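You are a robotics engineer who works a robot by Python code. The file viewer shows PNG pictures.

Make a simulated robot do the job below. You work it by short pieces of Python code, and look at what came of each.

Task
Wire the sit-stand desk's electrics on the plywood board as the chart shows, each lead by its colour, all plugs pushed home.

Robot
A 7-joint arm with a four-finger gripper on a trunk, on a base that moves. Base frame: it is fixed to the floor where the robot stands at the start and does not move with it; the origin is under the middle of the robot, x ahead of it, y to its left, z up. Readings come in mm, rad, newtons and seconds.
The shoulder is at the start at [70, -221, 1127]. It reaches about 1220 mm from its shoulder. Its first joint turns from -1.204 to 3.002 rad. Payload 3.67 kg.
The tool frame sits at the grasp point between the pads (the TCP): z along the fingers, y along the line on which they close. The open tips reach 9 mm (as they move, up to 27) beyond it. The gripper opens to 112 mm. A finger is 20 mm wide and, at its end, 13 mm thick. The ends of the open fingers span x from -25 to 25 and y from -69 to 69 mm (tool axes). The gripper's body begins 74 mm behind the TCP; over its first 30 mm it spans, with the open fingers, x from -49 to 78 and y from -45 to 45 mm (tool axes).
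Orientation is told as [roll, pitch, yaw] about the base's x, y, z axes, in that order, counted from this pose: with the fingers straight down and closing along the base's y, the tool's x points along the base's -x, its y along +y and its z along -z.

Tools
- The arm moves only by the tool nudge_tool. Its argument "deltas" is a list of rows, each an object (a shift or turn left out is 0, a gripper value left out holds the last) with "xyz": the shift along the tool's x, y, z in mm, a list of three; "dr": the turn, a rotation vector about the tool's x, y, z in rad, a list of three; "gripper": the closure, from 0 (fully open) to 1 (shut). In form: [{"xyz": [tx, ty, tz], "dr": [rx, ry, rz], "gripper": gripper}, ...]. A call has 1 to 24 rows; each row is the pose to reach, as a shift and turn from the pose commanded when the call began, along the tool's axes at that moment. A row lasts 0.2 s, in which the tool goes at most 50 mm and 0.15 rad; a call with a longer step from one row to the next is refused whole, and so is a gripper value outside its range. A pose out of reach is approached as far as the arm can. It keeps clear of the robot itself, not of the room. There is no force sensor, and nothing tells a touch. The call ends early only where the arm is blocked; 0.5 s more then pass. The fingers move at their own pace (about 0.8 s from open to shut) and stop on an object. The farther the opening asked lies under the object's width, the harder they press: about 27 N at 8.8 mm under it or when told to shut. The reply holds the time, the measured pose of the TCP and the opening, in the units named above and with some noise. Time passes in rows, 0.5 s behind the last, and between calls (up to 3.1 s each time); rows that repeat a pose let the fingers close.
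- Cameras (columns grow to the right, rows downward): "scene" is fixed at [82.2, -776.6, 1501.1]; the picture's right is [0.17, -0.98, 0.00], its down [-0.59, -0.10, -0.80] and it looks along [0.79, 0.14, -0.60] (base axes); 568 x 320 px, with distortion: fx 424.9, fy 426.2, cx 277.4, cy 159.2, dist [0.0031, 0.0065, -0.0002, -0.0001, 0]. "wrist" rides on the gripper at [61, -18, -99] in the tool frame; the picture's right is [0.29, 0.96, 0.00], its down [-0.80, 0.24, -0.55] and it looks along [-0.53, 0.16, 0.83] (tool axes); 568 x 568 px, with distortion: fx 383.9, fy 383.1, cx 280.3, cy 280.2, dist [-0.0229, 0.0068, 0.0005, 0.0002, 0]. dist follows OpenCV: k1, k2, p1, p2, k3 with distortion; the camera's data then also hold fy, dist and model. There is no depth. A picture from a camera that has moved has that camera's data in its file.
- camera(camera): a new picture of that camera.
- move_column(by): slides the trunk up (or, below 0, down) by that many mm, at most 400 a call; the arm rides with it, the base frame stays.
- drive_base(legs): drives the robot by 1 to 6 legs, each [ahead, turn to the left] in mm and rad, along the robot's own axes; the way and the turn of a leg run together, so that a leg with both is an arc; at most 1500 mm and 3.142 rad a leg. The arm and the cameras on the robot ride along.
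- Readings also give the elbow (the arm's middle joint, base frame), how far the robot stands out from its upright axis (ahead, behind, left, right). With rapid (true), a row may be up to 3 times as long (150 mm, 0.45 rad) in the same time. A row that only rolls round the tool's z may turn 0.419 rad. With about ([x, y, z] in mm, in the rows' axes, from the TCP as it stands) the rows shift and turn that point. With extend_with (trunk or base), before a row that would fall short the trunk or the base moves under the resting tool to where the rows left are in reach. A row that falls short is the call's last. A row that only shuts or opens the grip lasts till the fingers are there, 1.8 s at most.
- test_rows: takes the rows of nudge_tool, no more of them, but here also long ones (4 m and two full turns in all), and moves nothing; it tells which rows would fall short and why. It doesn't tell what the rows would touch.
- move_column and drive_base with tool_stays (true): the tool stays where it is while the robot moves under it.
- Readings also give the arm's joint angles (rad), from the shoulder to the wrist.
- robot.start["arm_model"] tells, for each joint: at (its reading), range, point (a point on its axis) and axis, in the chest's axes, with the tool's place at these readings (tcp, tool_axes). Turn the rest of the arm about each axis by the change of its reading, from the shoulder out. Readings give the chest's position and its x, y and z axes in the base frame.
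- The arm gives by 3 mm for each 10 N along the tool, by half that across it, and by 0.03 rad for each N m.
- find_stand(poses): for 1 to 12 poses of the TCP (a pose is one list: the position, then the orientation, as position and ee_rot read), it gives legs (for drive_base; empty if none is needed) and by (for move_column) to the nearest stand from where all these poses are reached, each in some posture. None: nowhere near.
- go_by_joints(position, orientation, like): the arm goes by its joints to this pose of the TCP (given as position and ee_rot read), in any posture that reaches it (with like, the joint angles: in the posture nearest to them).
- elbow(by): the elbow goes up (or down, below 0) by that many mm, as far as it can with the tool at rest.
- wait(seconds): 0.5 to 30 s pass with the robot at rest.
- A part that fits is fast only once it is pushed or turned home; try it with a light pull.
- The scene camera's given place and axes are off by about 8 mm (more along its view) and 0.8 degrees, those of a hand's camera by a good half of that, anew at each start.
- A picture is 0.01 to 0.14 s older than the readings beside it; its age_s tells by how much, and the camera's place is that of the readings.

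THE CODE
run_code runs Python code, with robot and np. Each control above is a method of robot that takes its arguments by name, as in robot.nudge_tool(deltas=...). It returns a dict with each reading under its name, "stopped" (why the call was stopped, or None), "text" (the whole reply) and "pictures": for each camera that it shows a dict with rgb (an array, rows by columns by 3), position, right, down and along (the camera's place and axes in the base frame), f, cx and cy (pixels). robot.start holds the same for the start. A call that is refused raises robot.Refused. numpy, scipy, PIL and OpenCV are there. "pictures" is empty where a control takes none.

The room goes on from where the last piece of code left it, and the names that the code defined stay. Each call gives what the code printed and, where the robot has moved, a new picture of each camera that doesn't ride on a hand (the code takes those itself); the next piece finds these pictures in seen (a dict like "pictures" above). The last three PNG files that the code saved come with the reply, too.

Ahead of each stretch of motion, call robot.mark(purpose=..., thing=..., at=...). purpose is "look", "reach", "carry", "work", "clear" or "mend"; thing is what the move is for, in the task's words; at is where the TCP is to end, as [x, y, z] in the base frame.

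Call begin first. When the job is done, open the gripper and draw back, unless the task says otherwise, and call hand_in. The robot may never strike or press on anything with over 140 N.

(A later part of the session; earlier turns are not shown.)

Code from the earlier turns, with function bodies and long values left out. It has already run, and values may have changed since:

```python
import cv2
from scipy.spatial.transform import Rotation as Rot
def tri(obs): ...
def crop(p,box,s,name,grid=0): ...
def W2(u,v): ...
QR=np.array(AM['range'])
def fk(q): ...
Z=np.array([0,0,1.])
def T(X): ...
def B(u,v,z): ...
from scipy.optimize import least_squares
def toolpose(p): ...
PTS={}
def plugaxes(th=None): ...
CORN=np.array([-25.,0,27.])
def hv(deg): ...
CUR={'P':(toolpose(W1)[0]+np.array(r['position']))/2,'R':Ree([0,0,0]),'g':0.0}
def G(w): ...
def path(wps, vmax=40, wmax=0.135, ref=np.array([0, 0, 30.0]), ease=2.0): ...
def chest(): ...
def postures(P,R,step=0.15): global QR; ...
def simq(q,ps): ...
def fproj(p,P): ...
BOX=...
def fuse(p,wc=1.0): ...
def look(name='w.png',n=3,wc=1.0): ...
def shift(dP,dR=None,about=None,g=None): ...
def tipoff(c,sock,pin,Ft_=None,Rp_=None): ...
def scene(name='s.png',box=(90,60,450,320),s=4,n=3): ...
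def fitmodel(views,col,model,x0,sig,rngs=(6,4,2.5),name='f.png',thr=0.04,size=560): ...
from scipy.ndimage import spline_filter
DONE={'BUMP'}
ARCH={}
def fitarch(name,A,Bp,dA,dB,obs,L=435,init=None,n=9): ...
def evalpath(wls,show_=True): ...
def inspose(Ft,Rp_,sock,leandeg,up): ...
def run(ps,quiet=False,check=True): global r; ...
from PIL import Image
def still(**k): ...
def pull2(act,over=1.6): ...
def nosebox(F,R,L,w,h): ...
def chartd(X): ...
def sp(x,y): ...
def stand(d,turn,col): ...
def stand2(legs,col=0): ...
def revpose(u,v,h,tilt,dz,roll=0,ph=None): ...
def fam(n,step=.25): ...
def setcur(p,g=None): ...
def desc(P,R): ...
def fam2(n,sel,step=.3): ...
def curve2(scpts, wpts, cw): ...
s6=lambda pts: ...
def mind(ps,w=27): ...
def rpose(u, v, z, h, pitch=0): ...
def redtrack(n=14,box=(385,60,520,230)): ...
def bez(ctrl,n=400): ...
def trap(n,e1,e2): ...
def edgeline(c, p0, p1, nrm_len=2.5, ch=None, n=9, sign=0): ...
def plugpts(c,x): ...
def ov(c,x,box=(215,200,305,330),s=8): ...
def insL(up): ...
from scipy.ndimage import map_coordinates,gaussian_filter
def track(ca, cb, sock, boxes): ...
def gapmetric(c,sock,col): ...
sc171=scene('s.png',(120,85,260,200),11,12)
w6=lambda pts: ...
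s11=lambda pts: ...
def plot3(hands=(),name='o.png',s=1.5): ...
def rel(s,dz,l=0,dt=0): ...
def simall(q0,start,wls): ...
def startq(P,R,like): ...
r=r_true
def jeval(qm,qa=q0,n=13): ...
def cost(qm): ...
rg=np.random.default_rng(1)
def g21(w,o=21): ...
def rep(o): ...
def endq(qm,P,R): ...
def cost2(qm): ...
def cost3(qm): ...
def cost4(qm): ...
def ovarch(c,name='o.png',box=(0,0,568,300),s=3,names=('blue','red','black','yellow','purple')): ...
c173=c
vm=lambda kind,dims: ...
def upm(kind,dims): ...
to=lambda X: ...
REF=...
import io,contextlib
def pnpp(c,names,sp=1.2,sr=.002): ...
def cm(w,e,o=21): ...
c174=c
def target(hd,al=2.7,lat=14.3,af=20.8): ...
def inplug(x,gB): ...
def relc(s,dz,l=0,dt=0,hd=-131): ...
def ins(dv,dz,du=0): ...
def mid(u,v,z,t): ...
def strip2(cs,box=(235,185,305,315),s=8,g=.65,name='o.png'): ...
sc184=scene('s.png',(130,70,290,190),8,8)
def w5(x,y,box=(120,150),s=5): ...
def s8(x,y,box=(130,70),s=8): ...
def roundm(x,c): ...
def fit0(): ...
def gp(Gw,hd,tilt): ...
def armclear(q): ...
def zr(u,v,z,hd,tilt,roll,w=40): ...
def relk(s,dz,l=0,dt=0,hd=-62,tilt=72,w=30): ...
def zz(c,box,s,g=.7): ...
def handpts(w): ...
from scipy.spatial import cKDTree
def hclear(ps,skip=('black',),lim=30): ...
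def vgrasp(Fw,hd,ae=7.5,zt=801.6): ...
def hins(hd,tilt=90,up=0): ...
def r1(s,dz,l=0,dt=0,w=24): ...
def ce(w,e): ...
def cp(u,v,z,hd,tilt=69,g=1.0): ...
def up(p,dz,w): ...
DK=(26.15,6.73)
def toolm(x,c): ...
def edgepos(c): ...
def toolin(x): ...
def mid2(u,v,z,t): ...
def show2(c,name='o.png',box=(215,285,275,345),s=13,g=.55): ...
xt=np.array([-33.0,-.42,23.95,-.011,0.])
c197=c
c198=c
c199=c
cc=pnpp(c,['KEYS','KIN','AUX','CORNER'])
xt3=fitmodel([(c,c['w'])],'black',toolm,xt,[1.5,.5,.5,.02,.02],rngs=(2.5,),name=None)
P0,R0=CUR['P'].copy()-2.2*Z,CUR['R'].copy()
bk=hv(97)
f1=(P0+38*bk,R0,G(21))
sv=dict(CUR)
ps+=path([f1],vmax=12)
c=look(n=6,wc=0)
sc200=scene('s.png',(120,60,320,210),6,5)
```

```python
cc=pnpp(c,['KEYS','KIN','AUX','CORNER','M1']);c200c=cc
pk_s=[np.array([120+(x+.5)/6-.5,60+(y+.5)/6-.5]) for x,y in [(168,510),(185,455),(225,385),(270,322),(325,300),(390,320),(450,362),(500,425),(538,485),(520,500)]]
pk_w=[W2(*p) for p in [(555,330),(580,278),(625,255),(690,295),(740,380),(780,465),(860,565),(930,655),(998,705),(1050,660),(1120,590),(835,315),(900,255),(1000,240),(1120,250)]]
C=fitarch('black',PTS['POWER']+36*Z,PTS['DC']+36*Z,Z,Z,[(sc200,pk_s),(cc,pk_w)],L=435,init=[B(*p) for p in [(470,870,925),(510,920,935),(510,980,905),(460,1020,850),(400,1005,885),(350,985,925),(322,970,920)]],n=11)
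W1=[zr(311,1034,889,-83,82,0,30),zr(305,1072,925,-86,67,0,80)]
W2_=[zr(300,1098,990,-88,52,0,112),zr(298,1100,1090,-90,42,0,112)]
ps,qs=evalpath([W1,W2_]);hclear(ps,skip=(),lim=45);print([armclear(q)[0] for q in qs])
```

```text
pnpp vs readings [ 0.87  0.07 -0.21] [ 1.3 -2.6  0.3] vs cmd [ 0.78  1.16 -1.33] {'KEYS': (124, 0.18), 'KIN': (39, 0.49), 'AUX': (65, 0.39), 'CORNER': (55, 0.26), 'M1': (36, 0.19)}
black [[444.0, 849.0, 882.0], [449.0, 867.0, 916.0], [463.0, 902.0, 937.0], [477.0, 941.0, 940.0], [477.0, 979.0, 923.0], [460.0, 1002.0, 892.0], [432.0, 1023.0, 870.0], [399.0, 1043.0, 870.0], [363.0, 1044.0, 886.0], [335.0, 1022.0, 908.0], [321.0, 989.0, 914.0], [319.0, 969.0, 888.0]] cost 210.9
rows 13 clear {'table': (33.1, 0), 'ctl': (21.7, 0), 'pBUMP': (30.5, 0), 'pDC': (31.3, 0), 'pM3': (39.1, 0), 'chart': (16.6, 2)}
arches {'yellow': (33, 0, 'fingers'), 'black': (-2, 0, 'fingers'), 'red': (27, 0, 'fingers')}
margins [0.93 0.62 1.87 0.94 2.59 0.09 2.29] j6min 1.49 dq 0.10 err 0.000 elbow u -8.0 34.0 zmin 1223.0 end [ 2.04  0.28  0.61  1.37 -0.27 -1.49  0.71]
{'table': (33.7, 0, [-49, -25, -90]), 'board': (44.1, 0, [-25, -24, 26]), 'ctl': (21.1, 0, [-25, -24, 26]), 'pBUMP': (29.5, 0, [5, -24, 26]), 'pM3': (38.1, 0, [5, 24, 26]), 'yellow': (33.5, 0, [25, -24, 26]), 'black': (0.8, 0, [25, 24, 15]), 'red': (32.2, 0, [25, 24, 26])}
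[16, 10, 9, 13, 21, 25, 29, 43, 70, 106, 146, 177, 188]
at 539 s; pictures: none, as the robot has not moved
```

```python
s6_=lambda x,y:np.array([120+(x+.5)/6-.5,60+(y+.5)/6-.5])
for a,b in [((998,705),(540,490)),((1050,660),(520,450)),((625,255),(530,505)),((1120,590),(490,412))]:
    X,er=tri([(cc,W2(*a)),(sc200,s6_(*b))]);print(T(X).round(),er)
pk_s2=pk_s+[s6_(545,520),s6_(556,560)]
C=fitarch('black',PTS['POWER']+36*Z,PTS['DC']+36*Z,Z,Z,[(sc200,pk_s2),(cc,pk_w)],L=435,init=[B(*p) for p in [(455,870,925),(490,915,935),(500,965,910),(480,1005,860),(440,1005,845),(390,990,880),(345,975,920),(322,968,918)]],n=12)
W1=[zr(309,1012,886,-83,78,0,21),zr(304,1045,912,-84,66,0,36),zr(300,1085,960,-87,56,0,90)]
W2_=[zr(298,1102,1020,-88,48,0,112),zr(298,1100,1100,-90,42,0,112)]
ps,qs=evalpath([W1,W2_]);hclear(ps,skip=(),lim=45);print([armclear(q)[0] for q in qs]);print(armclear(np.array(r['joint angles'])))
ovarch(cc,box=(100,50,568,450),s=2,names=('black','purple','yellow'))
```

```text
[ 432. 1018.  846.] [2.32, 2.32]
[ 442. 1015.  861.] [0.38, 0.38]
[329. 967. 910.] [1.55, 1.55]
[ 454. 1008.  879.] [0.04, 0.04]
black [[444.0, 849.0, 882.0], [449.0, 866.0, 916.0], [464.0, 899.0, 936.0], [475.0, 937.0, 941.0], [473.0, 975.0, 927.0], [461.0, 1001.0, 897.0], [435.0, 1020.0, 871.0], [403.0, 1042.0, 868.0], [368.0, 1044.0, 883.0], [339.0, 1020.0, 904.0], [324.0, 988.0, 914.0], [319.0, 969.0, 888.0]] cost 189.6
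rows 13 clear {'table': (32.7, 0), 'ctl': (15.9, 0), 'pBUMP': (24.6, 0), 'pDC': (25.5, 0), 'pM3': (33.9, 0), 'chart': (32.2, 0)}
arches {'yellow': (28, 0, 'fingers'), 'purple': (42, 3, 'fingers'), 'black': (-1, 1, 'fingers'), 'blue': (41, 0, 'fingers'), 'red': (28, 0, 'fingers')}
margins [0.92 0.62 1.87 0.97 2.6  0.12 2.29] j6min 1.50 dq 0.10 err 0.000 elbow u -9.0 31.0 zmin 1227.0 end [ 2.05  0.28  0.61  1.37 -0.27 -1.5   0.71]
{'table': (33.4, 0, [-49, -25, -90]), 'board': (42.0, 0, [-25, -24, 26]), 'ctl': (15.3, 0, [-25, -24, 26]), 'pBUMP': (23.7, 0, [5, -24, 26]), 'pM3': (32.9, 0, [5, 24, 26]), 'yellow': (28.1, 0, [25, -24, 26]), 'purple': (42.4, 3, [25, -30, 26]), 'black': (-0.1, 1, [25, 24, 20]), 'blue': (42.2, 0, [5, 24, 26]), 'red': (33.1, 0, [25, 24, 26])}
[22, 30, 41, 46, 54, 60, 62, 66, 80, 116, 155, 185, 196]
(20, array([ 285., 1248.,  878.]))
at 539 s; pictures: o.png
```

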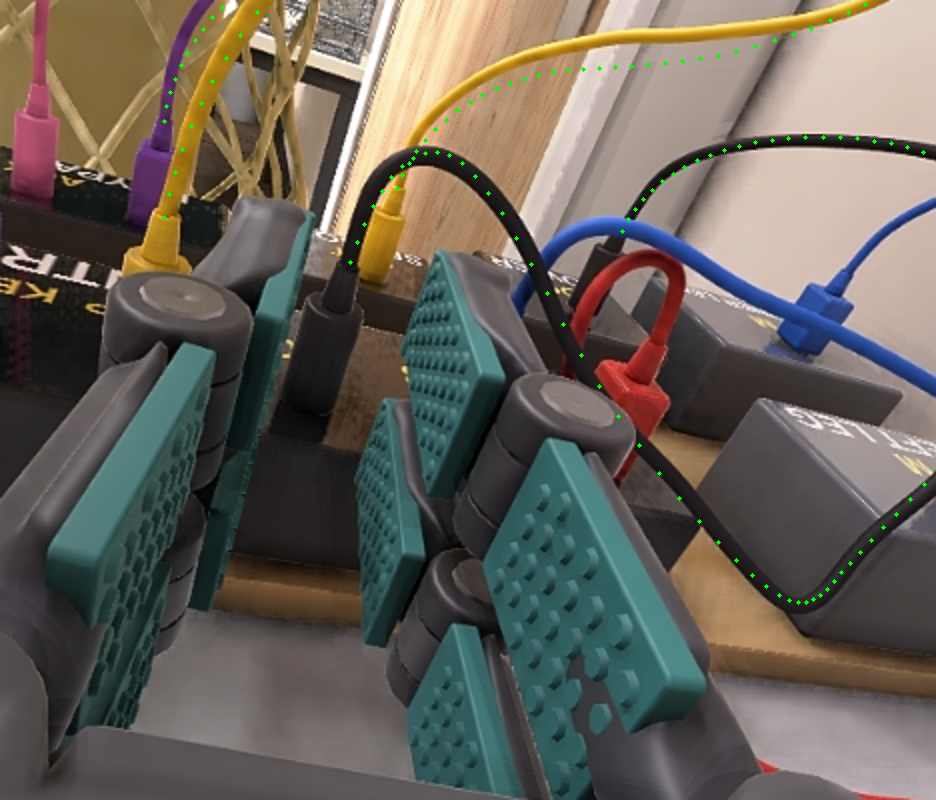

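```python
W1=[zr(307,1013,885,-83,78,0,21),zr(301,1047,910,-84,66,0,30),zr(300,1088,955,-87,58,0,112)]
robot.mark(purpose='clear',thing='the wired board',at=[float(x) for x in W2_[-1][0]])
ps=path(W1,vmax=26,wmax=.11);hclear(ps,lim=40);run(ps)
still();c=look(n=6,wc=0);c201=c
sc201=scene('s.png',(100,60,330,320),4,8)
```

```text
{'table': (32.4, 0, [-49, -25, -90]), 'ctl': (15.0, 0, [-25, -24, 26]), 'pBUMP': (23.6, 0, [5, -24, 26]), 'pM3': (32.9, 0, [5, 24, 26]), 'yellow': (28.2, 0, [25, -24, 26]), 'red': (33.2, 0, [25, 24, 26])}
t 541.3 n 9 uvz [ 297.9 1110.2  967.3] err [-0.9 -0.6 -2. ] [ 3.  2. -0.] w 111.4 q [ 1.73  0.25  0.63  1.15 -0.19 -1.63  0.65] elb [  16. 1029. 1375.] 
still 0 6.8
at 541 s; pictures: scene, w.png, s.png
```

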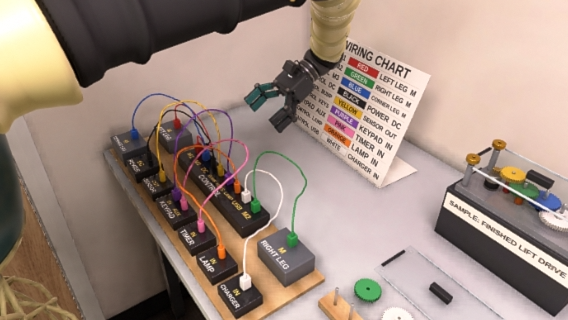

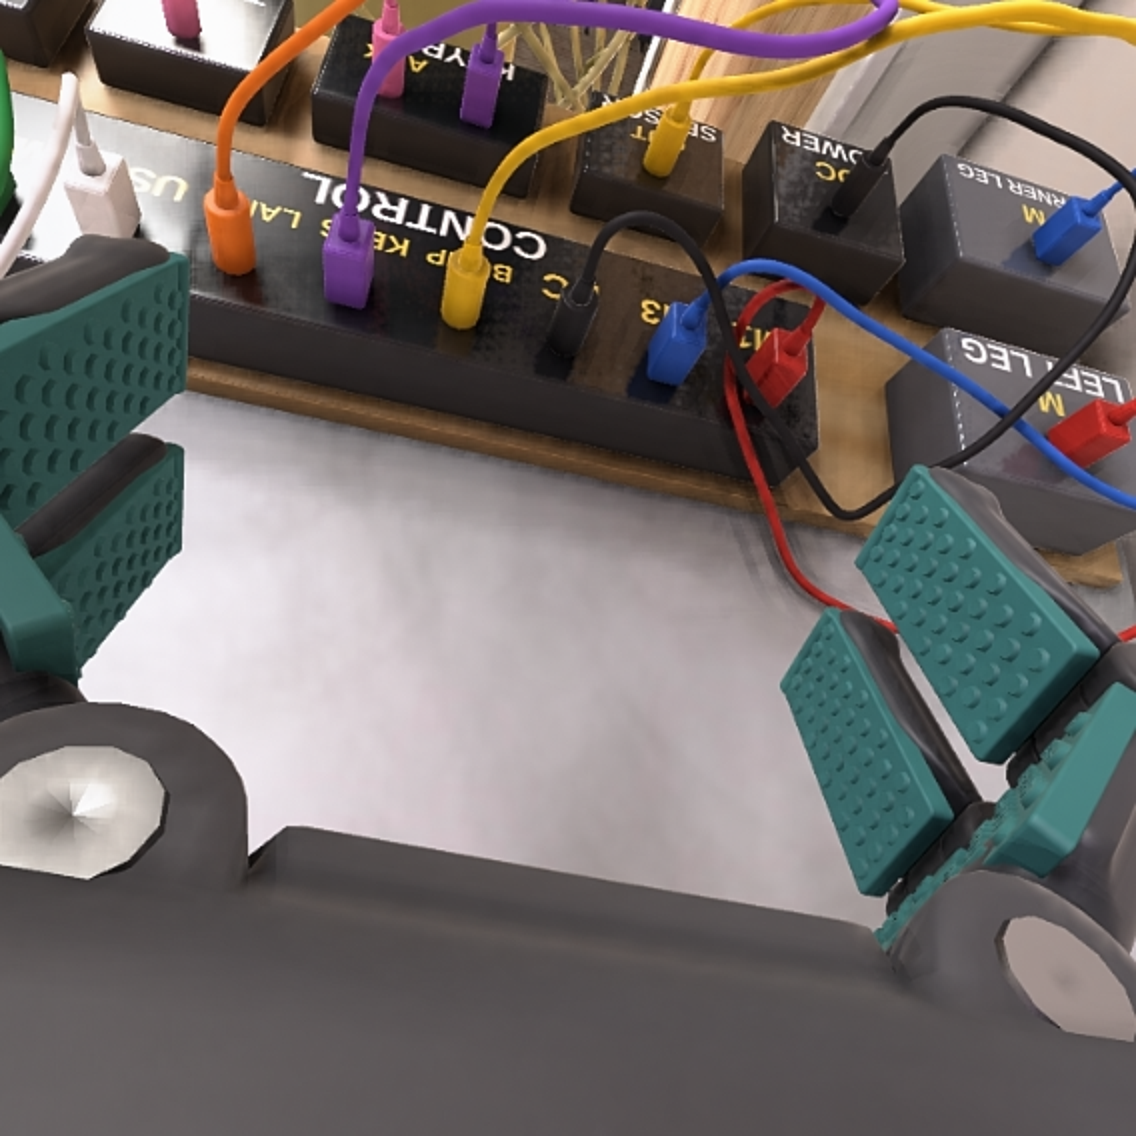

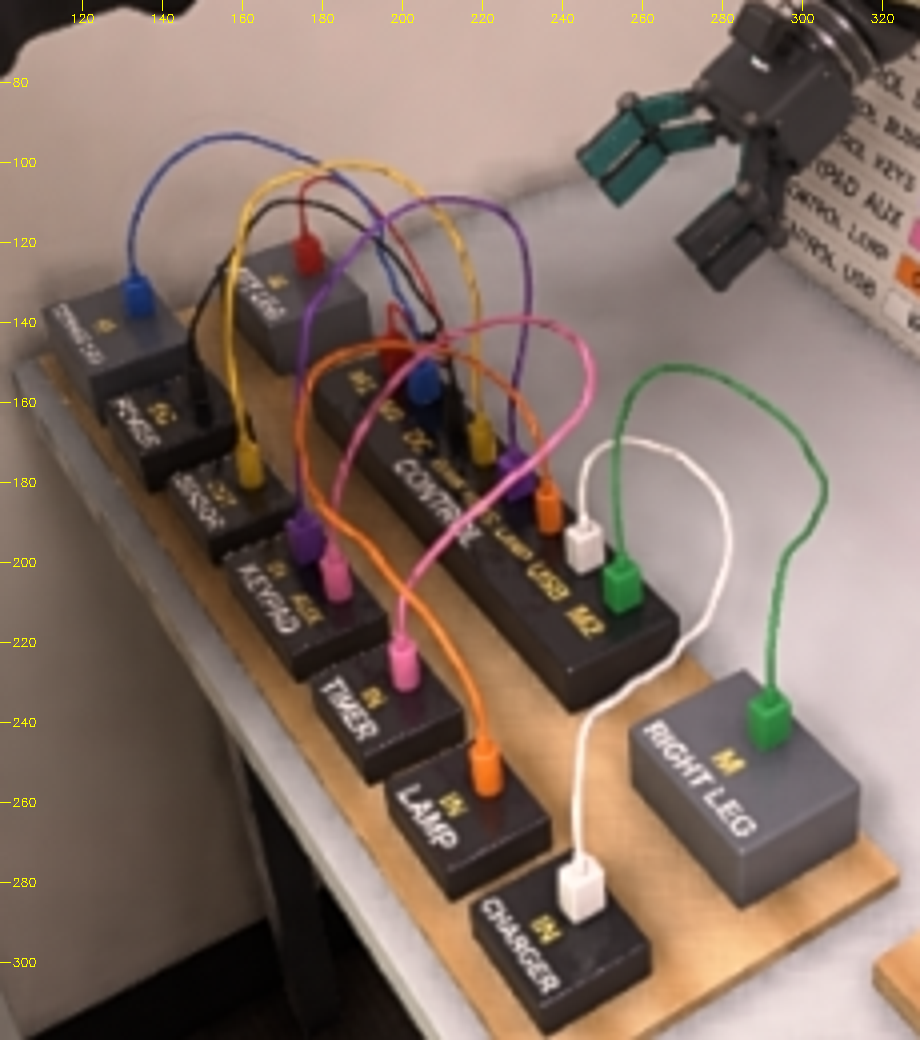

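```python
cc=pnpp(c,['KEYS','BUMP','CLAMP','SENSOR','KIN','M3','CORNER','LLEG']);c201c=cc
REF['DC']=('black','r',DK);REF['POWER']=('black','r',DK)
def seat(cx,names,size=300):
    ims=[];out={}
    for s_ in names:
        col,kind,dims=REF[s_];p=T(PTS[s_])
        try:
            with contextlib.redirect_stdout(io.StringIO()):x=fitmodel([(cx,cx['w'])],col,upm(kind,dims),[p[0],p[1],p[2],.3],[.15,.15,2,1],rngs=(3,2.5),name='f.png',size=size,thr=.015 if col=='black' else .04)
            out[s_]=round(float(x[2]-p[2]),2);ims.append(np.array(Image.open('f.png')))
        except Exception as e_: out[s_]=str(e_)[:30]
    print(out);return ims
ims=seat(cc,['M1','M3','DC','BUMP','KEYS','CLAMP','LLEG','CORNER','POWER','SENSOR','KIN','AUX'])
while len(ims)%4:ims.append(ims[0]*0)
Image.fromarray(np.vstack([np.hstack(ims[i:i+4]) for i in range(0,len(ims),4)])).save('f.png')
def mod(cx,s_,hw=22,s=14,g=.5):
    ce_=fproj(cx,PTS[s_]+16*Z).round().astype(int);box=(ce_[0]-hw,ce_[1]-hw,ce_[0]+hw,ce_[1]+hw);a=zz(cx,box,s,g);b=a.copy()
    to=lambda X:((fproj(cx,np.array(X))-np.array(box[:2])+.5)*s-.5).round().astype(np.int32)
    for z,rr in((0,6.6),(26.15,6.6),(36.2,2.7)):cv2.polylines(a,[to([PTS[s_]+rr*hv(t)+z*Z for t in range(0,361,15)])],False,(0,255,255),1)
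    return np.hstack([a,b])
Image.fromarray(np.vstack([mod(cc,'POWER'),mod(cc,'DC')])).save('o.png')
```

```text
pnpp vs readings [-0.25  0.99 -0.01] [-1.  -0.8  2.8] vs cmd [-0.94  0.4  -1.82] {'KEYS': (74, 0.32), 'BUMP': (61, 0.31), 'CLAMP': (68, 0.43), 'SENSOR': (51, 0.19), 'KIN': (64, 0.18), 'M3': (66, 0.28), 'CORNER': (63, 0.18), 'LLEG': (53, 0.41)}
{'M1': 0.8, 'M3': -0.01, 'DC': -1.27, 'BUMP': 0.54, 'KEYS': -0.04, 'CLAMP': -0.27, 'LLEG': -0.5, 'CORNER': 0.29, 'POWER': 2.2, 'SENSOR': -0.01, 'KIN': -0.19, 'AUX': -0.4}
at 541 s; pictures: f.png, o.png
```

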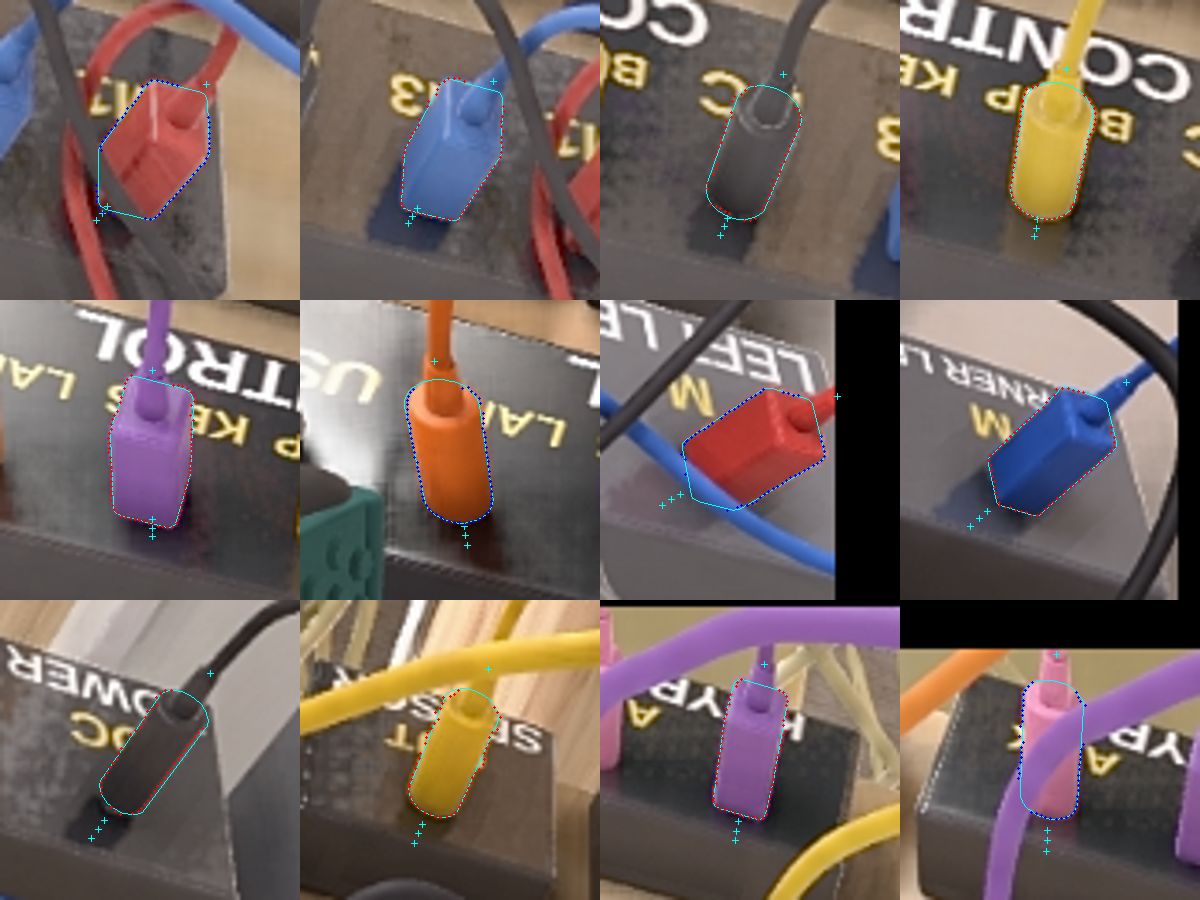

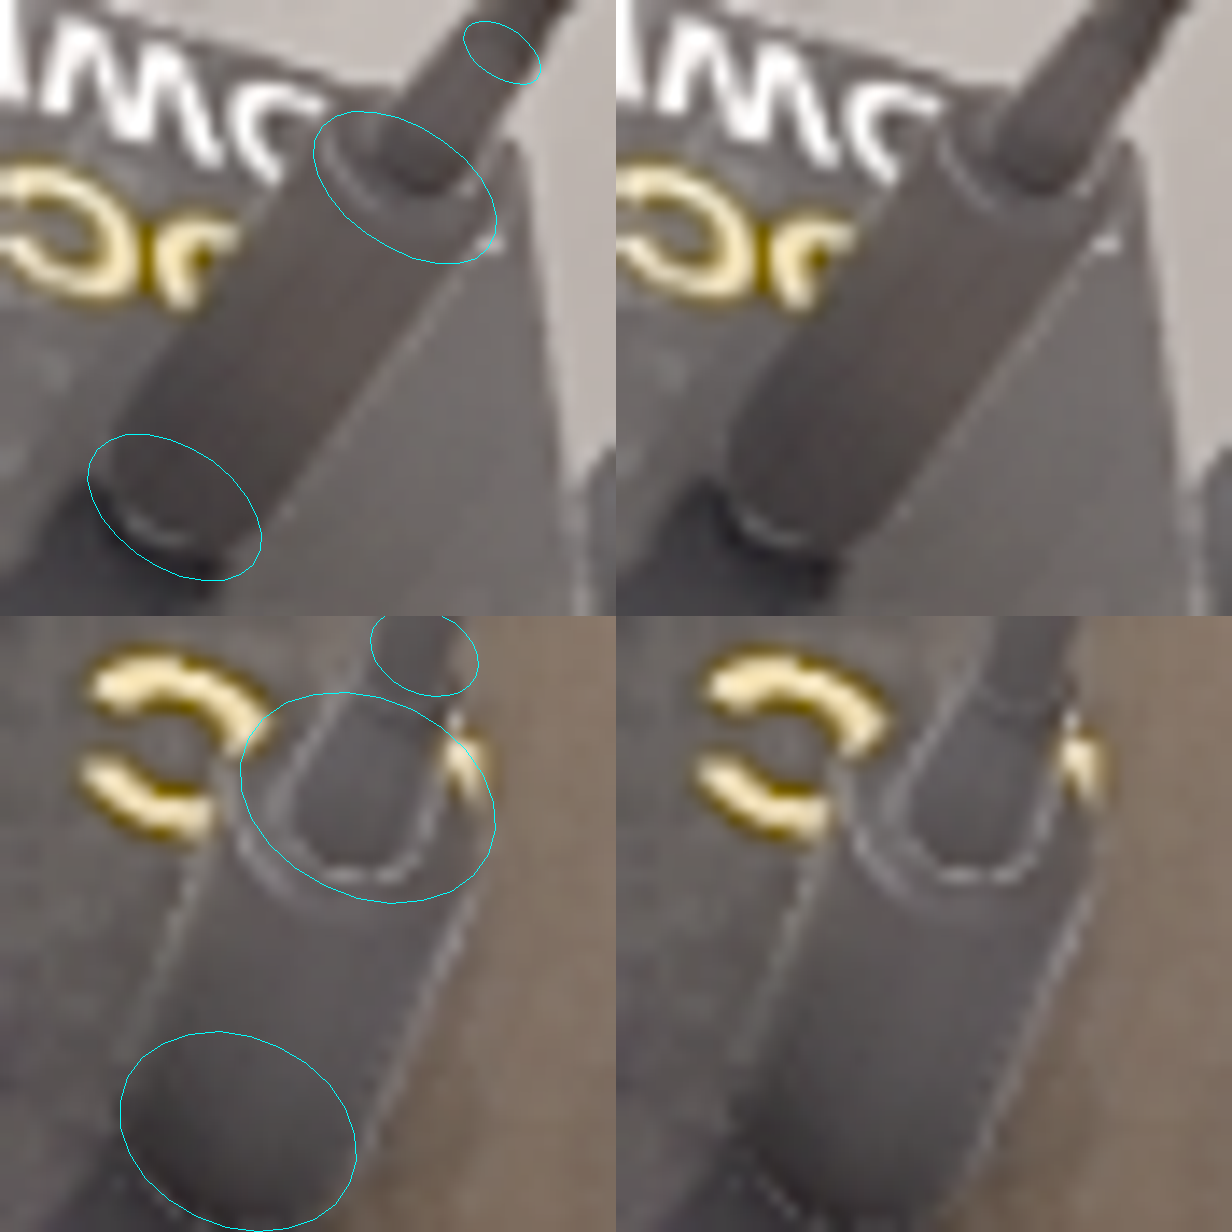

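```python
ca=pnpp(c173,['KEYS','BUMP','CLAMP','SENSOR','KIN']);cb=pnpp(c174,['KEYS','BUMP','SENSOR','KIN'])
for cx in (ca,cb,c200c,c201c): seat(cx,['POWER','SENSOR'])
Image.fromarray(np.vstack([mod(ca,'POWER',hw=26,s=11),mod(c201c,'POWER',hw=26,s=11)])).save('o.png')
box=(138,140,162,172);Image.fromarray(np.hstack([zz(s_,box,20,.5) for s_ in (sc171,sc184,sc201)])).save('o2.png')
# the box top's height from its rear edge and lettering, seen in two views
print(T(PTS['POWER']),BOX['power'])
```

```text
pnpp vs readings [-3.25  6.66 -8.89] [-3.1  2.4  9.1] vs cmd [-40.33  32.18   8.3 ] {'KEYS': (87, 11.7), 'BUMP': (76, 13.09), 'CLAMP': (79, 9.07), 'SENSOR': (63, 28.35), 'KIN': (68, 22.78)}
pnpp vs readings [ 2.83 -5.61 -0.39] [2.5 0.1 2.4] vs cmd [-28.66  48.24  31.08] {'KEYS': (108, 30.45), 'BUMP': (64, 45.78), 'SENSOR': (71, 39.44), 'KIN': (73, 21.62)}
{'POWER': 1.85, 'SENSOR': 0.1}
{'POWER': -0.44, 'SENSOR': 0.99}
{'POWER': 1.9, 'SENSOR': 0.32}
{'POWER': 2.2, 'SENSOR': -0.01}
[444.239 848.572 846.063] (400, 480, 795, 868, 848.4)
at 541 s; pictures: f.png, o.png, o2.png
```

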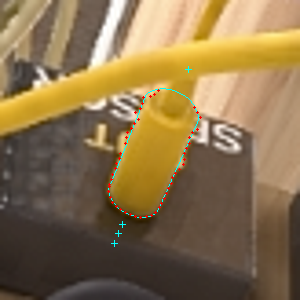

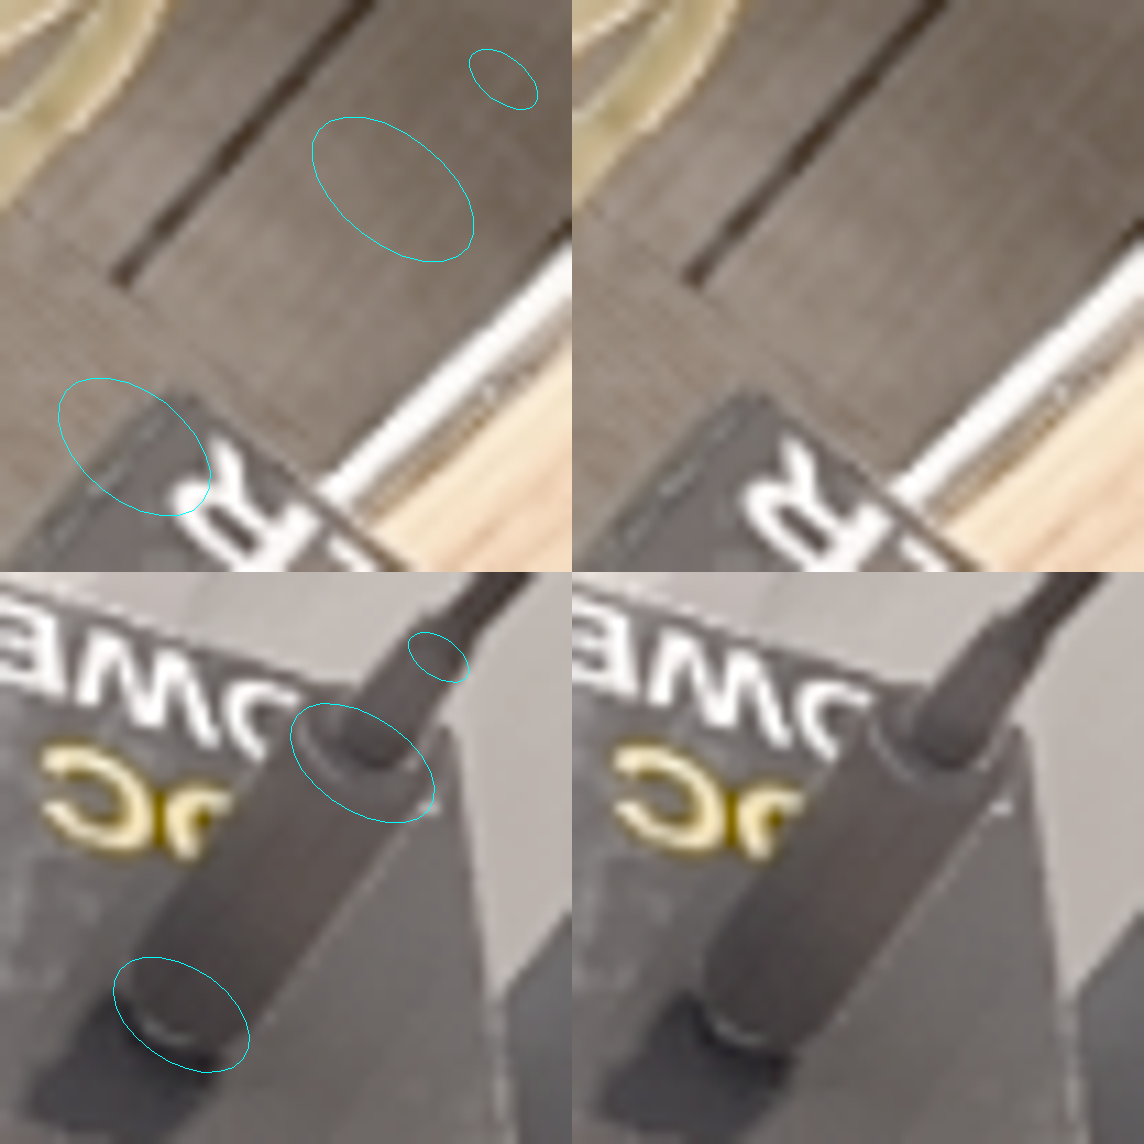

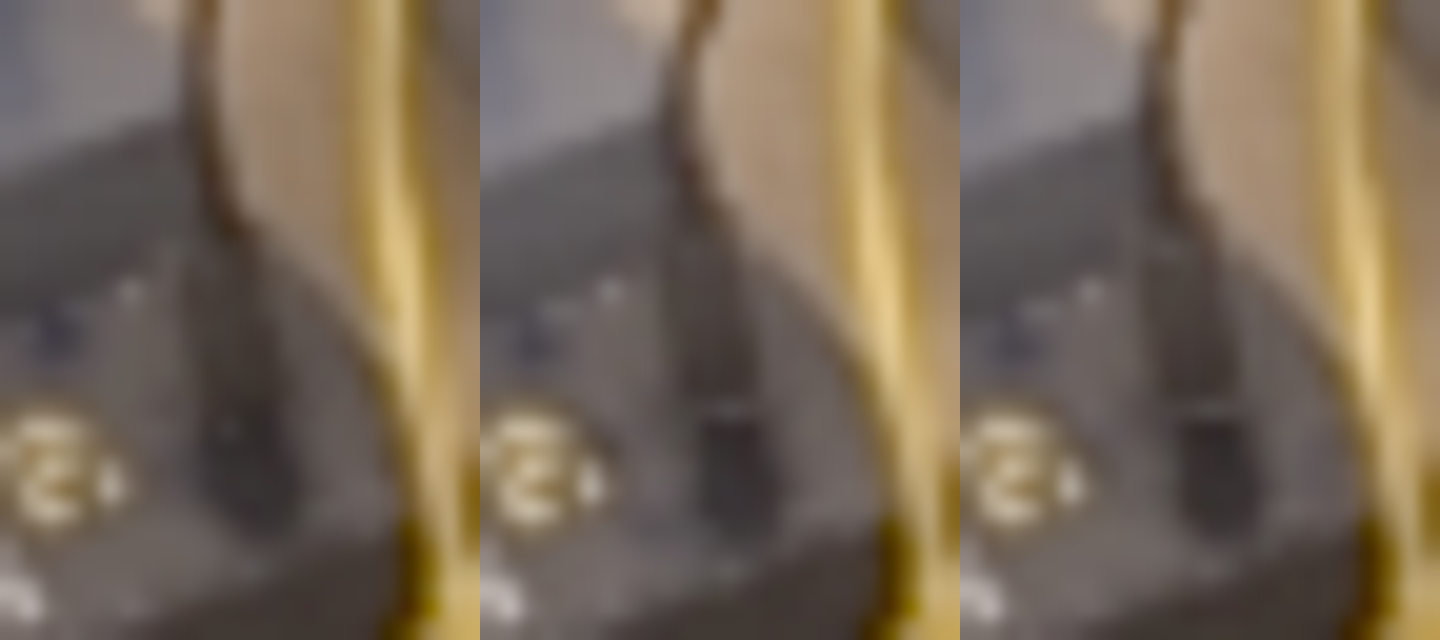

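```python
def pnpo(cx,names):
    global fuse
    sv=fuse;e0=np.r_[cx['Pt']-toolpose(cx['raw'])[0],Rot.from_matrix(cx['Rt']@toolpose(cx['raw'])[1].T).as_rotvec()]
    fuse=lambda p,wc=0:e0
    try: return pnpp(cx,names)
    finally: fuse=sv
ca=pnpo(c173,['KEYS','BUMP','CLAMP','SENSOR','KIN']);cb=pnpo(c174,['KEYS','BUMP','SENSOR','KIN'])
for cx in (ca,cb): seat(cx,['POWER','SENSOR'])
Image.fromarray(np.vstack([mod(ca,'POWER',hw=30,s=9),mod(c201c,'POWER',hw=30,s=9)])).save('o.png')
# all plugs: shift in the fixed scene camera between before (t=479) and now
def shiftof(sa,sb,s_,hw=(4,8)):
    ce_=fproj(sb,PTS[s_]+18*Z);xs,ys=np.meshgrid(np.arange(-hw[0],hw[0]+.1,.5),np.arange(-hw[1],hw[1]+.1,.5));P=np.c_[xs.ravel()+ce_[0],ys.ravel()+ce_[1]]
    A=np.stack([map_coordinates(sa['rgb'][...,k].astype('f'),P.T[::-1],order=3) for k in range(3)]).ravel()
    def f(x):
        Bq=np.stack([map_coordinates(sb['rgb'][...,k].astype('f'),(P+x[:2]).T[::-1],order=3) for k in range(3)]).ravel();return (Bq*x[2]+x[3]-A)/6
    s=least_squares(f,[0,0,1,0],loss='soft_l1',diff_step=None,x_scale=[1,1,.1,10],jac='3-point');sc_=np.linalg.norm(fproj(sb,PTS[s_]+Z)-fproj(sb,PTS[s_]));return round(float(-s.x[1]/sc_),1)
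names=['M1','DC','BUMP','KEYS','CLAMP','USB','M2','LLEG','RLEG','CORNER','POWER','SENSOR','KIN','AUX','TIMER','LAMP','CHARGER']
box=(120,110,310,300);Image.fromarray(np.hstack([zz(s_,box,4,.6) for s_ in (sc171,sc201)])).save('o2.png')
def shiftgrid(sa,sb,s_,hw=(4,7)):
    ce_=fproj(sb,PTS[s_]+14*Z);xs,ys=np.meshgrid(np.arange(-hw[0],hw[0]+.1,.5),np.arange(-hw[1],hw[1]+.1,.5));P=np.c_[xs.ravel()+ce_[0],ys.ravel()+ce_[1]]
    Fa=[spline_filter(sa['rgb'][...,k].astype('f8')) for k in range(3)];Fb=[spline_filter(sb['rgb'][...,k].astype('f8')) for k in range(3)]
    g=lambda Fs_,Q:np.stack([map_coordinates(f_,Q.T[::-1],order=3,prefilter=False) for f_ in Fs_]).ravel();A=g(Fa,P);best=None
    for dy in np.arange(-1.5,1.51,.05):
        Bq=g(Fb,P+[0,dy]);M=np.c_[Bq,np.ones(len(Bq))];e_=np.abs(M@np.linalg.lstsq(M,A,rcond=None)[0]-A).mean()
        if best is None or e_<best[0]:best=(e_,dy)
    return round(float(-best[1]/np.linalg.norm(fproj(sb,PTS[s_]+Z)-fproj(sb,PTS[s_]))),1)
print({n:shiftgrid(sc171,sc201,n) for n in names})
```

```text
pnpp vs readings [ 1.58  1.34 -0.33] [1.3 0.4 0.8] vs cmd [ 3.74  1.43 -2.05] {'KEYS': (87, 0.41), 'BUMP': (76, 0.25), 'CLAMP': (79, 0.25), 'SENSOR': (63, 0.25), 'KIN': (68, 0.17)}
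pnpp vs readings [-0.07  0.84 -1.04] [ 2.4  1.  -2.4] vs cmd [-0.46  1.32 -2.16] {'KEYS': (108, 0.3), 'BUMP': (64, 0.56), 'SENSOR': (71, 0.33), 'KIN': (73, 0.25)}
{'POWER': -0.97, 'SENSOR': -0.07}
{'POWER': -0.93, 'SENSOR': -0.15}
{'M1': -0.3, 'DC': 2.5, 'BUMP': 0.2, 'KEYS': -0.0, 'CLAMP': -0.2, 'USB': -0.0, 'M2': -0.0, 'LLEG': -0.2, 'RLEG': -0.0, 'CORNER': 0.5, 'POWER': -0.0, 'SENSOR': -0.2, 'KIN': -0.0, 'AUX': -0.2, 'TIMER': -0.0, 'LAMP': -0.0, 'CHARGER': -0.0}
at 541 s; pictures: f.png, o.png, o2.png
```

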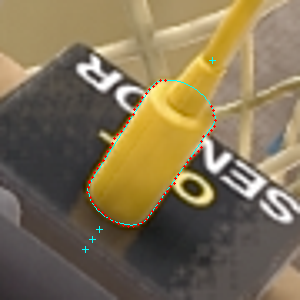

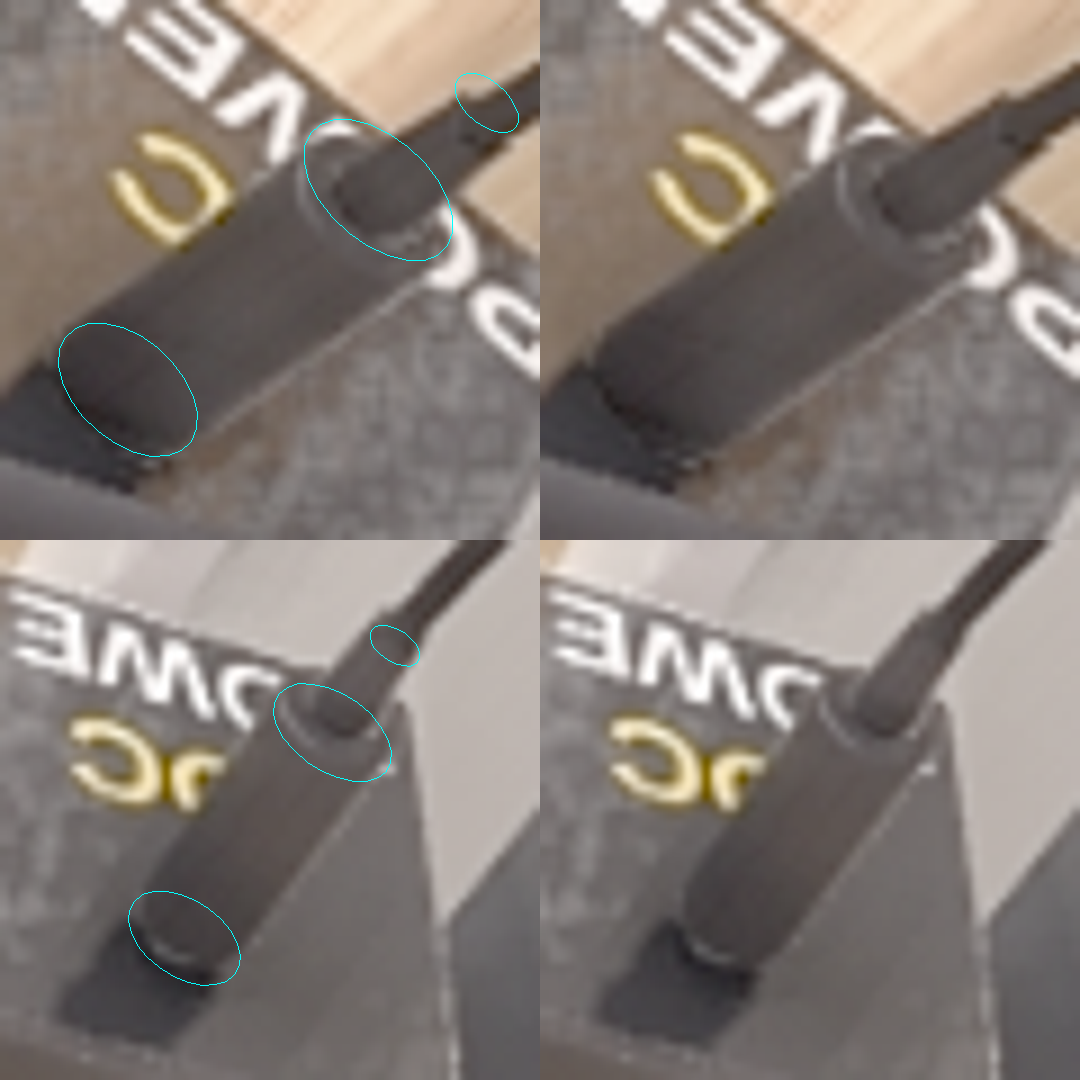

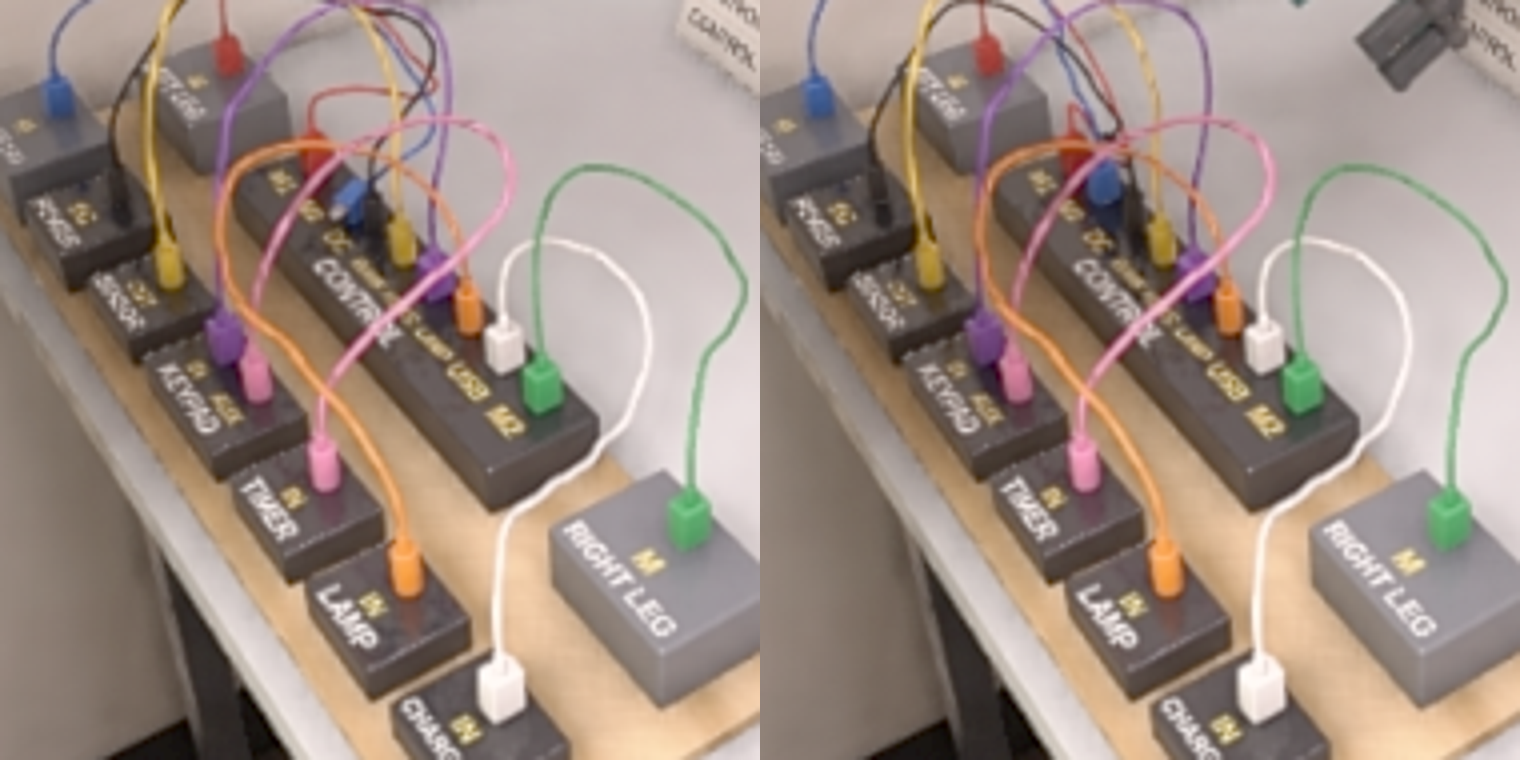

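```python
DONE.discard('POWER')
ARCH['black']=np.vstack([np.linspace(B(*a),B(*b),10,endpoint=False) for a,b in zip(*(lambda L:(L[:-1],L[1:]))([(444,849,885),(449,866,916),(464,899,936),(475,937,941),(473,975,927),(454,1008,879),(432,1018,846),(375,990,880),(329,967,912),(319,968,884)]))])
ZP=845.3
def pgrip(al=15,af=18,h=6.5,lean=270,zf=3.0):
    d,n=plugaxes(np.radians(al));F_=CORN+af*d+h*n;Rp_=np.array([d,np.cross(n,d),n]).T
    S=B(T(PTS['POWER'])[0],T(PTS['POWER'])[1],ZP);return inspose(F_,Rp_,S,lean,zf),F_,Rp_
for lean in (270,255,240):
    gP,Fp,Rpp=pgrip(lean=lean);L_=hv(lean)
    WP=[zr(305,1100,1030,-88,46,0,100),zr(335,1040,1095,-92,25,0,70),zr(400,880,1075,lean-360,-4,0,40),(gP[0]+45*L_+75*Z,gP[1],G(26)),(gP[0]+24*L_+14*Z,gP[1],G(26))]
    print('--',lean,desc(*gP));ps,qs=evalpath([WP]);hclear(ps,skip=(),lim=45)
    hclear([(gP[0]-3*Z,gP[1],G(24))],skip=(),lim=45)
print(np.array([T(chest()[0]+chest()[1]@fk(q)[2][3]) for q in qs[::3]]).round().tolist())
```

```text
-- 270 ([444.0, 847.0, 848.0], -90, 15)
rows 18 clear {'corner': (32.8, 17), 'power': (22.6, 17), 'pPOWER': (10.4, 17)}
arches {'yellow': (44, 17, 'fingers'), 'black': (19, 17, 'fingers')}
margins [0.35 0.   1.84 0.33 1.09 0.39 0.3 ] j6min 0.29 dq 0.48 err 0.000 elbow u -3.0 307.0 zmin 1389.0 end [ 2.16 -0.4   0.65  2.1  -1.78 -0.56  2.7 ]
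{'corner': (31.2, 17, [15, 26, 26]), 'front': (44.7, 17, [15, -26, 26]), 'power': (21.7, 17, [15, -13, 27]), 'pPOWER': (10.4, 17, [-25, -13, 27]), 'yellow': (43.4, 17, [-25, -33, -21]), 'black': (20.5, 17, [-25, -13, 27])}
{'board': (38.4, 0, [25, -12, 27]), 'corner': (28.8, 0, [15, 25, 26]), 'front': (32.5, 0, [25, -25, 26]), 'power': (2.0, 0, [25, -12, 27]), 'pPOWER': (5.0, 0, [-25, -12, 21]), 'yellow': (26.2, 0, [-25, -35, -41]), 'black': (9.8, 0, [-25, -12, 5])}
-- 255 ([444.0, 847.0, 848.0], -105, 15)
rows 18 clear {'front': (35.4, 17), 'power': (20.1, 17), 'pPOWER': (11.1, 17)}
arches {'yellow': (33, 17, 'fingers'), 'black': (18, 17, 'fingers')}
margins [0.36 0.   1.88 0.27 0.87 0.39 0.36] j6min 0.19 dq 0.70 err 0.000 elbow u -3.0 304.0 zmin 1388.0 end [ 2.18 -0.4   0.61  2.15 -1.99 -0.5   2.65]
{'corner': (41.2, 17, [-25, 26, 26]), 'front': (34.5, 17, [25, -26, 26]), 'power': (20.1, 17, [25, -13, 27]), 'pPOWER': (11.1, 17, [-25, -13, 27]), 'yellow': (31.9, 17, [-25, -33, -21]), 'black': (20.4, 17, [-25, -13, 27])}
{'board': (38.4, 0, [25, -12, 27]), 'corner': (28.9, 0, [-25, 25, 26]), 'front': (23.9, 0, [25, -25, 26]), 'power': (2.0, 0, [25, -12, 27]), 'pPOWER': (2.9, 0, [-25, -12, 27]), 'yellow': (17.3, 0, [-25, -35, -41]), 'black': (9.7, 0, [-25, -12, 5])}
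-- 240 ([444.0, 847.0, 848.0], -120, 15)
rows 19 clear {'front': (32.0, 18), 'power': (19.0, 18), 'pPOWER': (12.7, 18)}
arches {'yellow': (22, 18, 'fingers'), 'black': (18, 18, 'fingers')}
margins [0.36 0.   1.9  0.23 0.69 0.39 0.51] j6min 0.11 dq 1.00 err 0.000 elbow u -3.0 276.0 zmin 1388.0 end [ 2.15 -0.33  0.6   2.19 -2.17 -0.5   2.49]
{'front': (31.2, 18, [25, -26, 26]), 'power': (19.0, 18, [25, -13, 27]), 'pSENSOR': (40.0, 18, [5, -26, 20]), 'pPOWER': (12.7, 18, [-25, 13, 27]), 'yellow': (20.4, 18, [-25, -33, -21]), 'black': (20.3, 18, [-25, -13, 27])}
{'board': (38.4, 0, [25, -12, 27]), 'corner': (29.9, 0, [-25, 25, 26]), 'front': (18.3, 0, [25, -25, 26]), 'power': (2.0, 0, [25, -12, 27]), 'pSENSOR': (38.6, 0, [25, -29, -15]), 'pPOWER': (1.5, 0, [-15, 12, 21]), 'yellow': (10.1, 0, [-25, -35, -41]), 'black': (9.6, 0, [-25, -12, 5])}
[[16.0, 1028.0, 1388.0], [-2.0, 998.0, 1514.0], [12.0, 938.0, 1625.0], [77.0, 870.0, 1692.0], [204.0, 752.0, 1731.0], [258.0, 815.0, 1646.0], [276.0, 864.0, 1569.0]]
at 541 s; pictures: none, as the robot has not moved
```

```python
c_,Rb_=chest()
for lean,al in ((270,15),(285,15),(300,15),(270,8)):
    gP,Fp,Rpp=pgrip(lean=lean,al=al);print('lean',lean,al)
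    out=[]
    for q in postures(gP[0],gP[1],.25):
        E=T(c_+Rb_@fk(q)[2][3])
        if E[0]<480 and E[2]>1200: out.append((E[0],q,E))
    out.sort(key=lambda o:o[0])
    for o in out:print('    ',o[1].round(2),o[2].round())
```

```text
lean 270 15
     [ 1.38  0.21  1.25  2.06 -2.13 -1.51  2.24] [  49. 1016. 1217.]
     [ 1.38  0.21  1.25  2.06  1.02  1.51 -0.9 ] [  49. 1016. 1217.]
     [ 1.57  0.13  1.08  2.06 -2.03 -1.32  2.34] [  92. 1020. 1309.]
     [ 1.57  0.13  1.08  2.06  1.11  1.32 -0.8 ] [  92. 1020. 1309.]
     [ 1.74  0.01  0.92  2.06 -1.94 -1.11  2.44] [ 144. 1001. 1394.]
     [ 1.74  0.01  0.92  2.06  1.2   1.11 -0.7 ] [ 144. 1001. 1394.]
     [ 1.9  -0.12  0.79  2.06 -1.87 -0.91  2.53] [ 202.  961. 1468.]
     [ 1.9  -0.12  0.79  2.06  1.27  0.91 -0.62] [ 202.  961. 1468.]
     [ 2.04 -0.28  0.68  2.06 -1.82 -0.69  2.61] [ 262.  901. 1525.]
     [ 2.04 -0.28  0.68  2.06  1.32  0.69 -0.53] [ 262.  901. 1525.]
lean 285 15
     [ 1.4   0.17  1.24  2.02 -2.05 -1.53  2.49] [  71. 1014. 1227.]
     [ 1.4   0.17  1.24  2.02  1.09  1.53 -0.66] [  71. 1014. 1227.]
     [ 1.59  0.08  1.07  2.02 -1.94 -1.33  2.58] [ 113. 1015. 1318.]
     [ 1.59  0.08  1.07  2.02  1.2   1.33 -0.56] [ 113. 1015. 1318.]
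     [ 1.76 -0.03  0.92  2.02 -1.84 -1.13  2.65] [ 164.  993. 1401.]
     [ 1.76 -0.03  0.92  2.02  1.3   1.13 -0.49] [ 164.  993. 1401.]
     [ 1.91 -0.16  0.79  2.02 -1.75 -0.91  2.71] [ 220.  950. 1472.]
     [ 1.91 -0.16  0.79  2.02  1.39  0.91 -0.43] [ 220.  950. 1472.]
     [ 2.05 -0.31  0.68  2.02 -1.66 -0.7   2.75] [ 278.  888. 1527.]
     [ 2.05 -0.31  0.68  2.02  1.48  0.7  -0.39] [ 278.  888. 1527.]
lean 300 15
     [ 1.58  0.06  1.08  1.97 -1.86 -1.36  2.79] [ 124. 1012. 1315.]
     [ 1.58  0.06  1.08  1.97  1.28  1.36 -0.36] [ 124. 1012. 1315.]
     [ 1.75 -0.04  0.93  1.97 -1.75 -1.15  2.84] [ 172.  990. 1398.]
     [ 1.75 -0.04  0.93  1.97  1.39  1.15 -0.3 ] [ 172.  990. 1398.]
     [ 1.9  -0.17  0.8   1.97 -1.64 -0.94  2.87] [ 226.  947. 1469.]
     [ 1.9  -0.17  0.8   1.97  1.5   0.94 -0.27] [ 226.  947. 1469.]
     [ 2.04 -0.32  0.68  1.97 -1.51 -0.73  2.87] [ 282.  887. 1522.]
     [ 2.04 -0.32  0.68  1.97  1.63  0.73 -0.27] [ 282.  887. 1522.]
lean 270 8
     [ 1.45  0.22  1.22  2.04 -1.98 -1.37  2.19] [  44. 1023. 1250.]
     [ 1.45  0.22  1.22  2.04  1.16  1.37 -0.95] [  44. 1023. 1250.]
     [ 1.63  0.13  1.04  2.04 -1.88 -1.17  2.27] [  88. 1021. 1341.]
     [ 1.63  0.13  1.04  2.04  1.26  1.17 -0.87] [  88. 1021. 1341.]
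     [ 1.8   0.02  0.89  2.04 -1.8  -0.96  2.34] [ 141.  997. 1423.]
     [ 1.8   0.02  0.89  2.04  1.34  0.96 -0.8 ] [ 141.  997. 1423.]
     [ 1.95 -0.12  0.75  2.04 -1.71 -0.74  2.39] [ 200.  953. 1492.]
     [ 1.95 -0.12  0.75  2.04  1.43  0.74 -0.75] [ 200.  953. 1492.]
     [ 2.08 -0.28  0.63  2.04 -1.62 -0.52  2.43] [ 261.  892. 1544.]
     [ 2.08 -0.28  0.63  2.04  1.52  0.52 -0.71] [ 261.  892. 1544.]
at 541 s; pictures: none, as the robot has not moved
```

```python
gP,Fp,Rpp=pgrip(lean=270);L_=hv(270)
qG,_=startq(gP[0],gP[1],[1.74,.01,.92,2.06,-1.94,-1.11,2.44]);print(qG.round(2))
q0=np.array(r['joint angles']);best=[]
WE=[(gP[0]+42*L_+70*Z,gP[1],G(26)),(gP[0]+24*L_+14*Z,gP[1],G(26))]
def mk(v):
    return [zr(v[0],v[1],v[2],v[3],v[4],v[5],100),zr(v[6],v[7],v[8],v[9],v[10],v[11],70),zr(v[12],v[13],v[14],v[15],v[16],v[17],40)]
v0=np.array([310,1095,1035,-100,48,10, 340,1000,1075,-135,38,45, 410,850,1030,170,22,100.]);sgm=np.array([15,10,15,10,6,10, 25,25,15,15,8,15, 20,20,20,20,8,20.])
ALL=np.vstack(list(ARCH.values()))[::2];kdA=cKDTree(ALL);hp40={w:handpts(w)[::3] for w in (30,70,110)}
def costp(v,det=False):
    ps=path(mk(v)+WE,vmax=38);qs,E,em=simq(q0,ps);qq=np.vstack([q0,qs]);mg=np.minimum(qs-QR[:,0],QR[:,1]-qs).min();dq=np.abs(np.diff(qq,axis=0)).max();j6=np.abs(qs[:,5]).min()
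    cl=min(kdA.query(P+hp40[min(hp40,key=lambda w:abs(w-112*(1-g)))]@R.T)[0].min() for P,R,g in ps[1:-3])
    um=max(T(P+hp40[30]@R.T)[:,0].max() for P,R,g in ps)
    s=len(ps)*.12+max(0,.25-mg)*14+max(0,dq-.17)*25+max(0,.7-j6)*6+em*100+max(0,45-cl)/6+max(0,um-560)/10+.03*(((v-v0)/sgm)**2).sum()
    return (s,len(ps),round(mg,2),round(dq,2),round(j6,2),round(cl),round(um),qs[-1].round(2)) if det else s
print(costp(v0,True))
m=v0.copy();sd=sgm.copy()
for it in range(10):
    S=m+sd*rg.normal(size=(40,len(m)));S[0]=m;cs=np.array([costp(s) for s in S]);i=np.argsort(cs)[:8];m=S[i].mean(0);sd=.55*S[i].std(0)*1.3+.45*sd
vb=S[i[0]];print(vb.round(),costp(vb,True))
```

```text
[ 1.74  0.01  0.92  2.06 -1.94 -1.11  2.44]
(np.float64(13.262825851683441), 18, np.float64(0.0), np.float64(0.43), np.float64(0.51), 49, 547, array([ 2.16, -0.4 ,  0.65,  2.1 , -1.78, -0.56,  2.7 ]))
[ 308. 1081. 1034.  -94.   49.    6.  324.  995. 1093. -157.   45.   25.  368.  860. 1039.   89.   23.   74.] (np.float64(6.1704916819579845), 37, np.float64(0.2), np.float64(0.17), np.float64(0.82), 58, 537, array([ 1.97, -0.19,  0.78,  2.1 , -1.84, -0.85,  2.6 ]))
at 541 s; pictures: none, as the robot has not moved
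```

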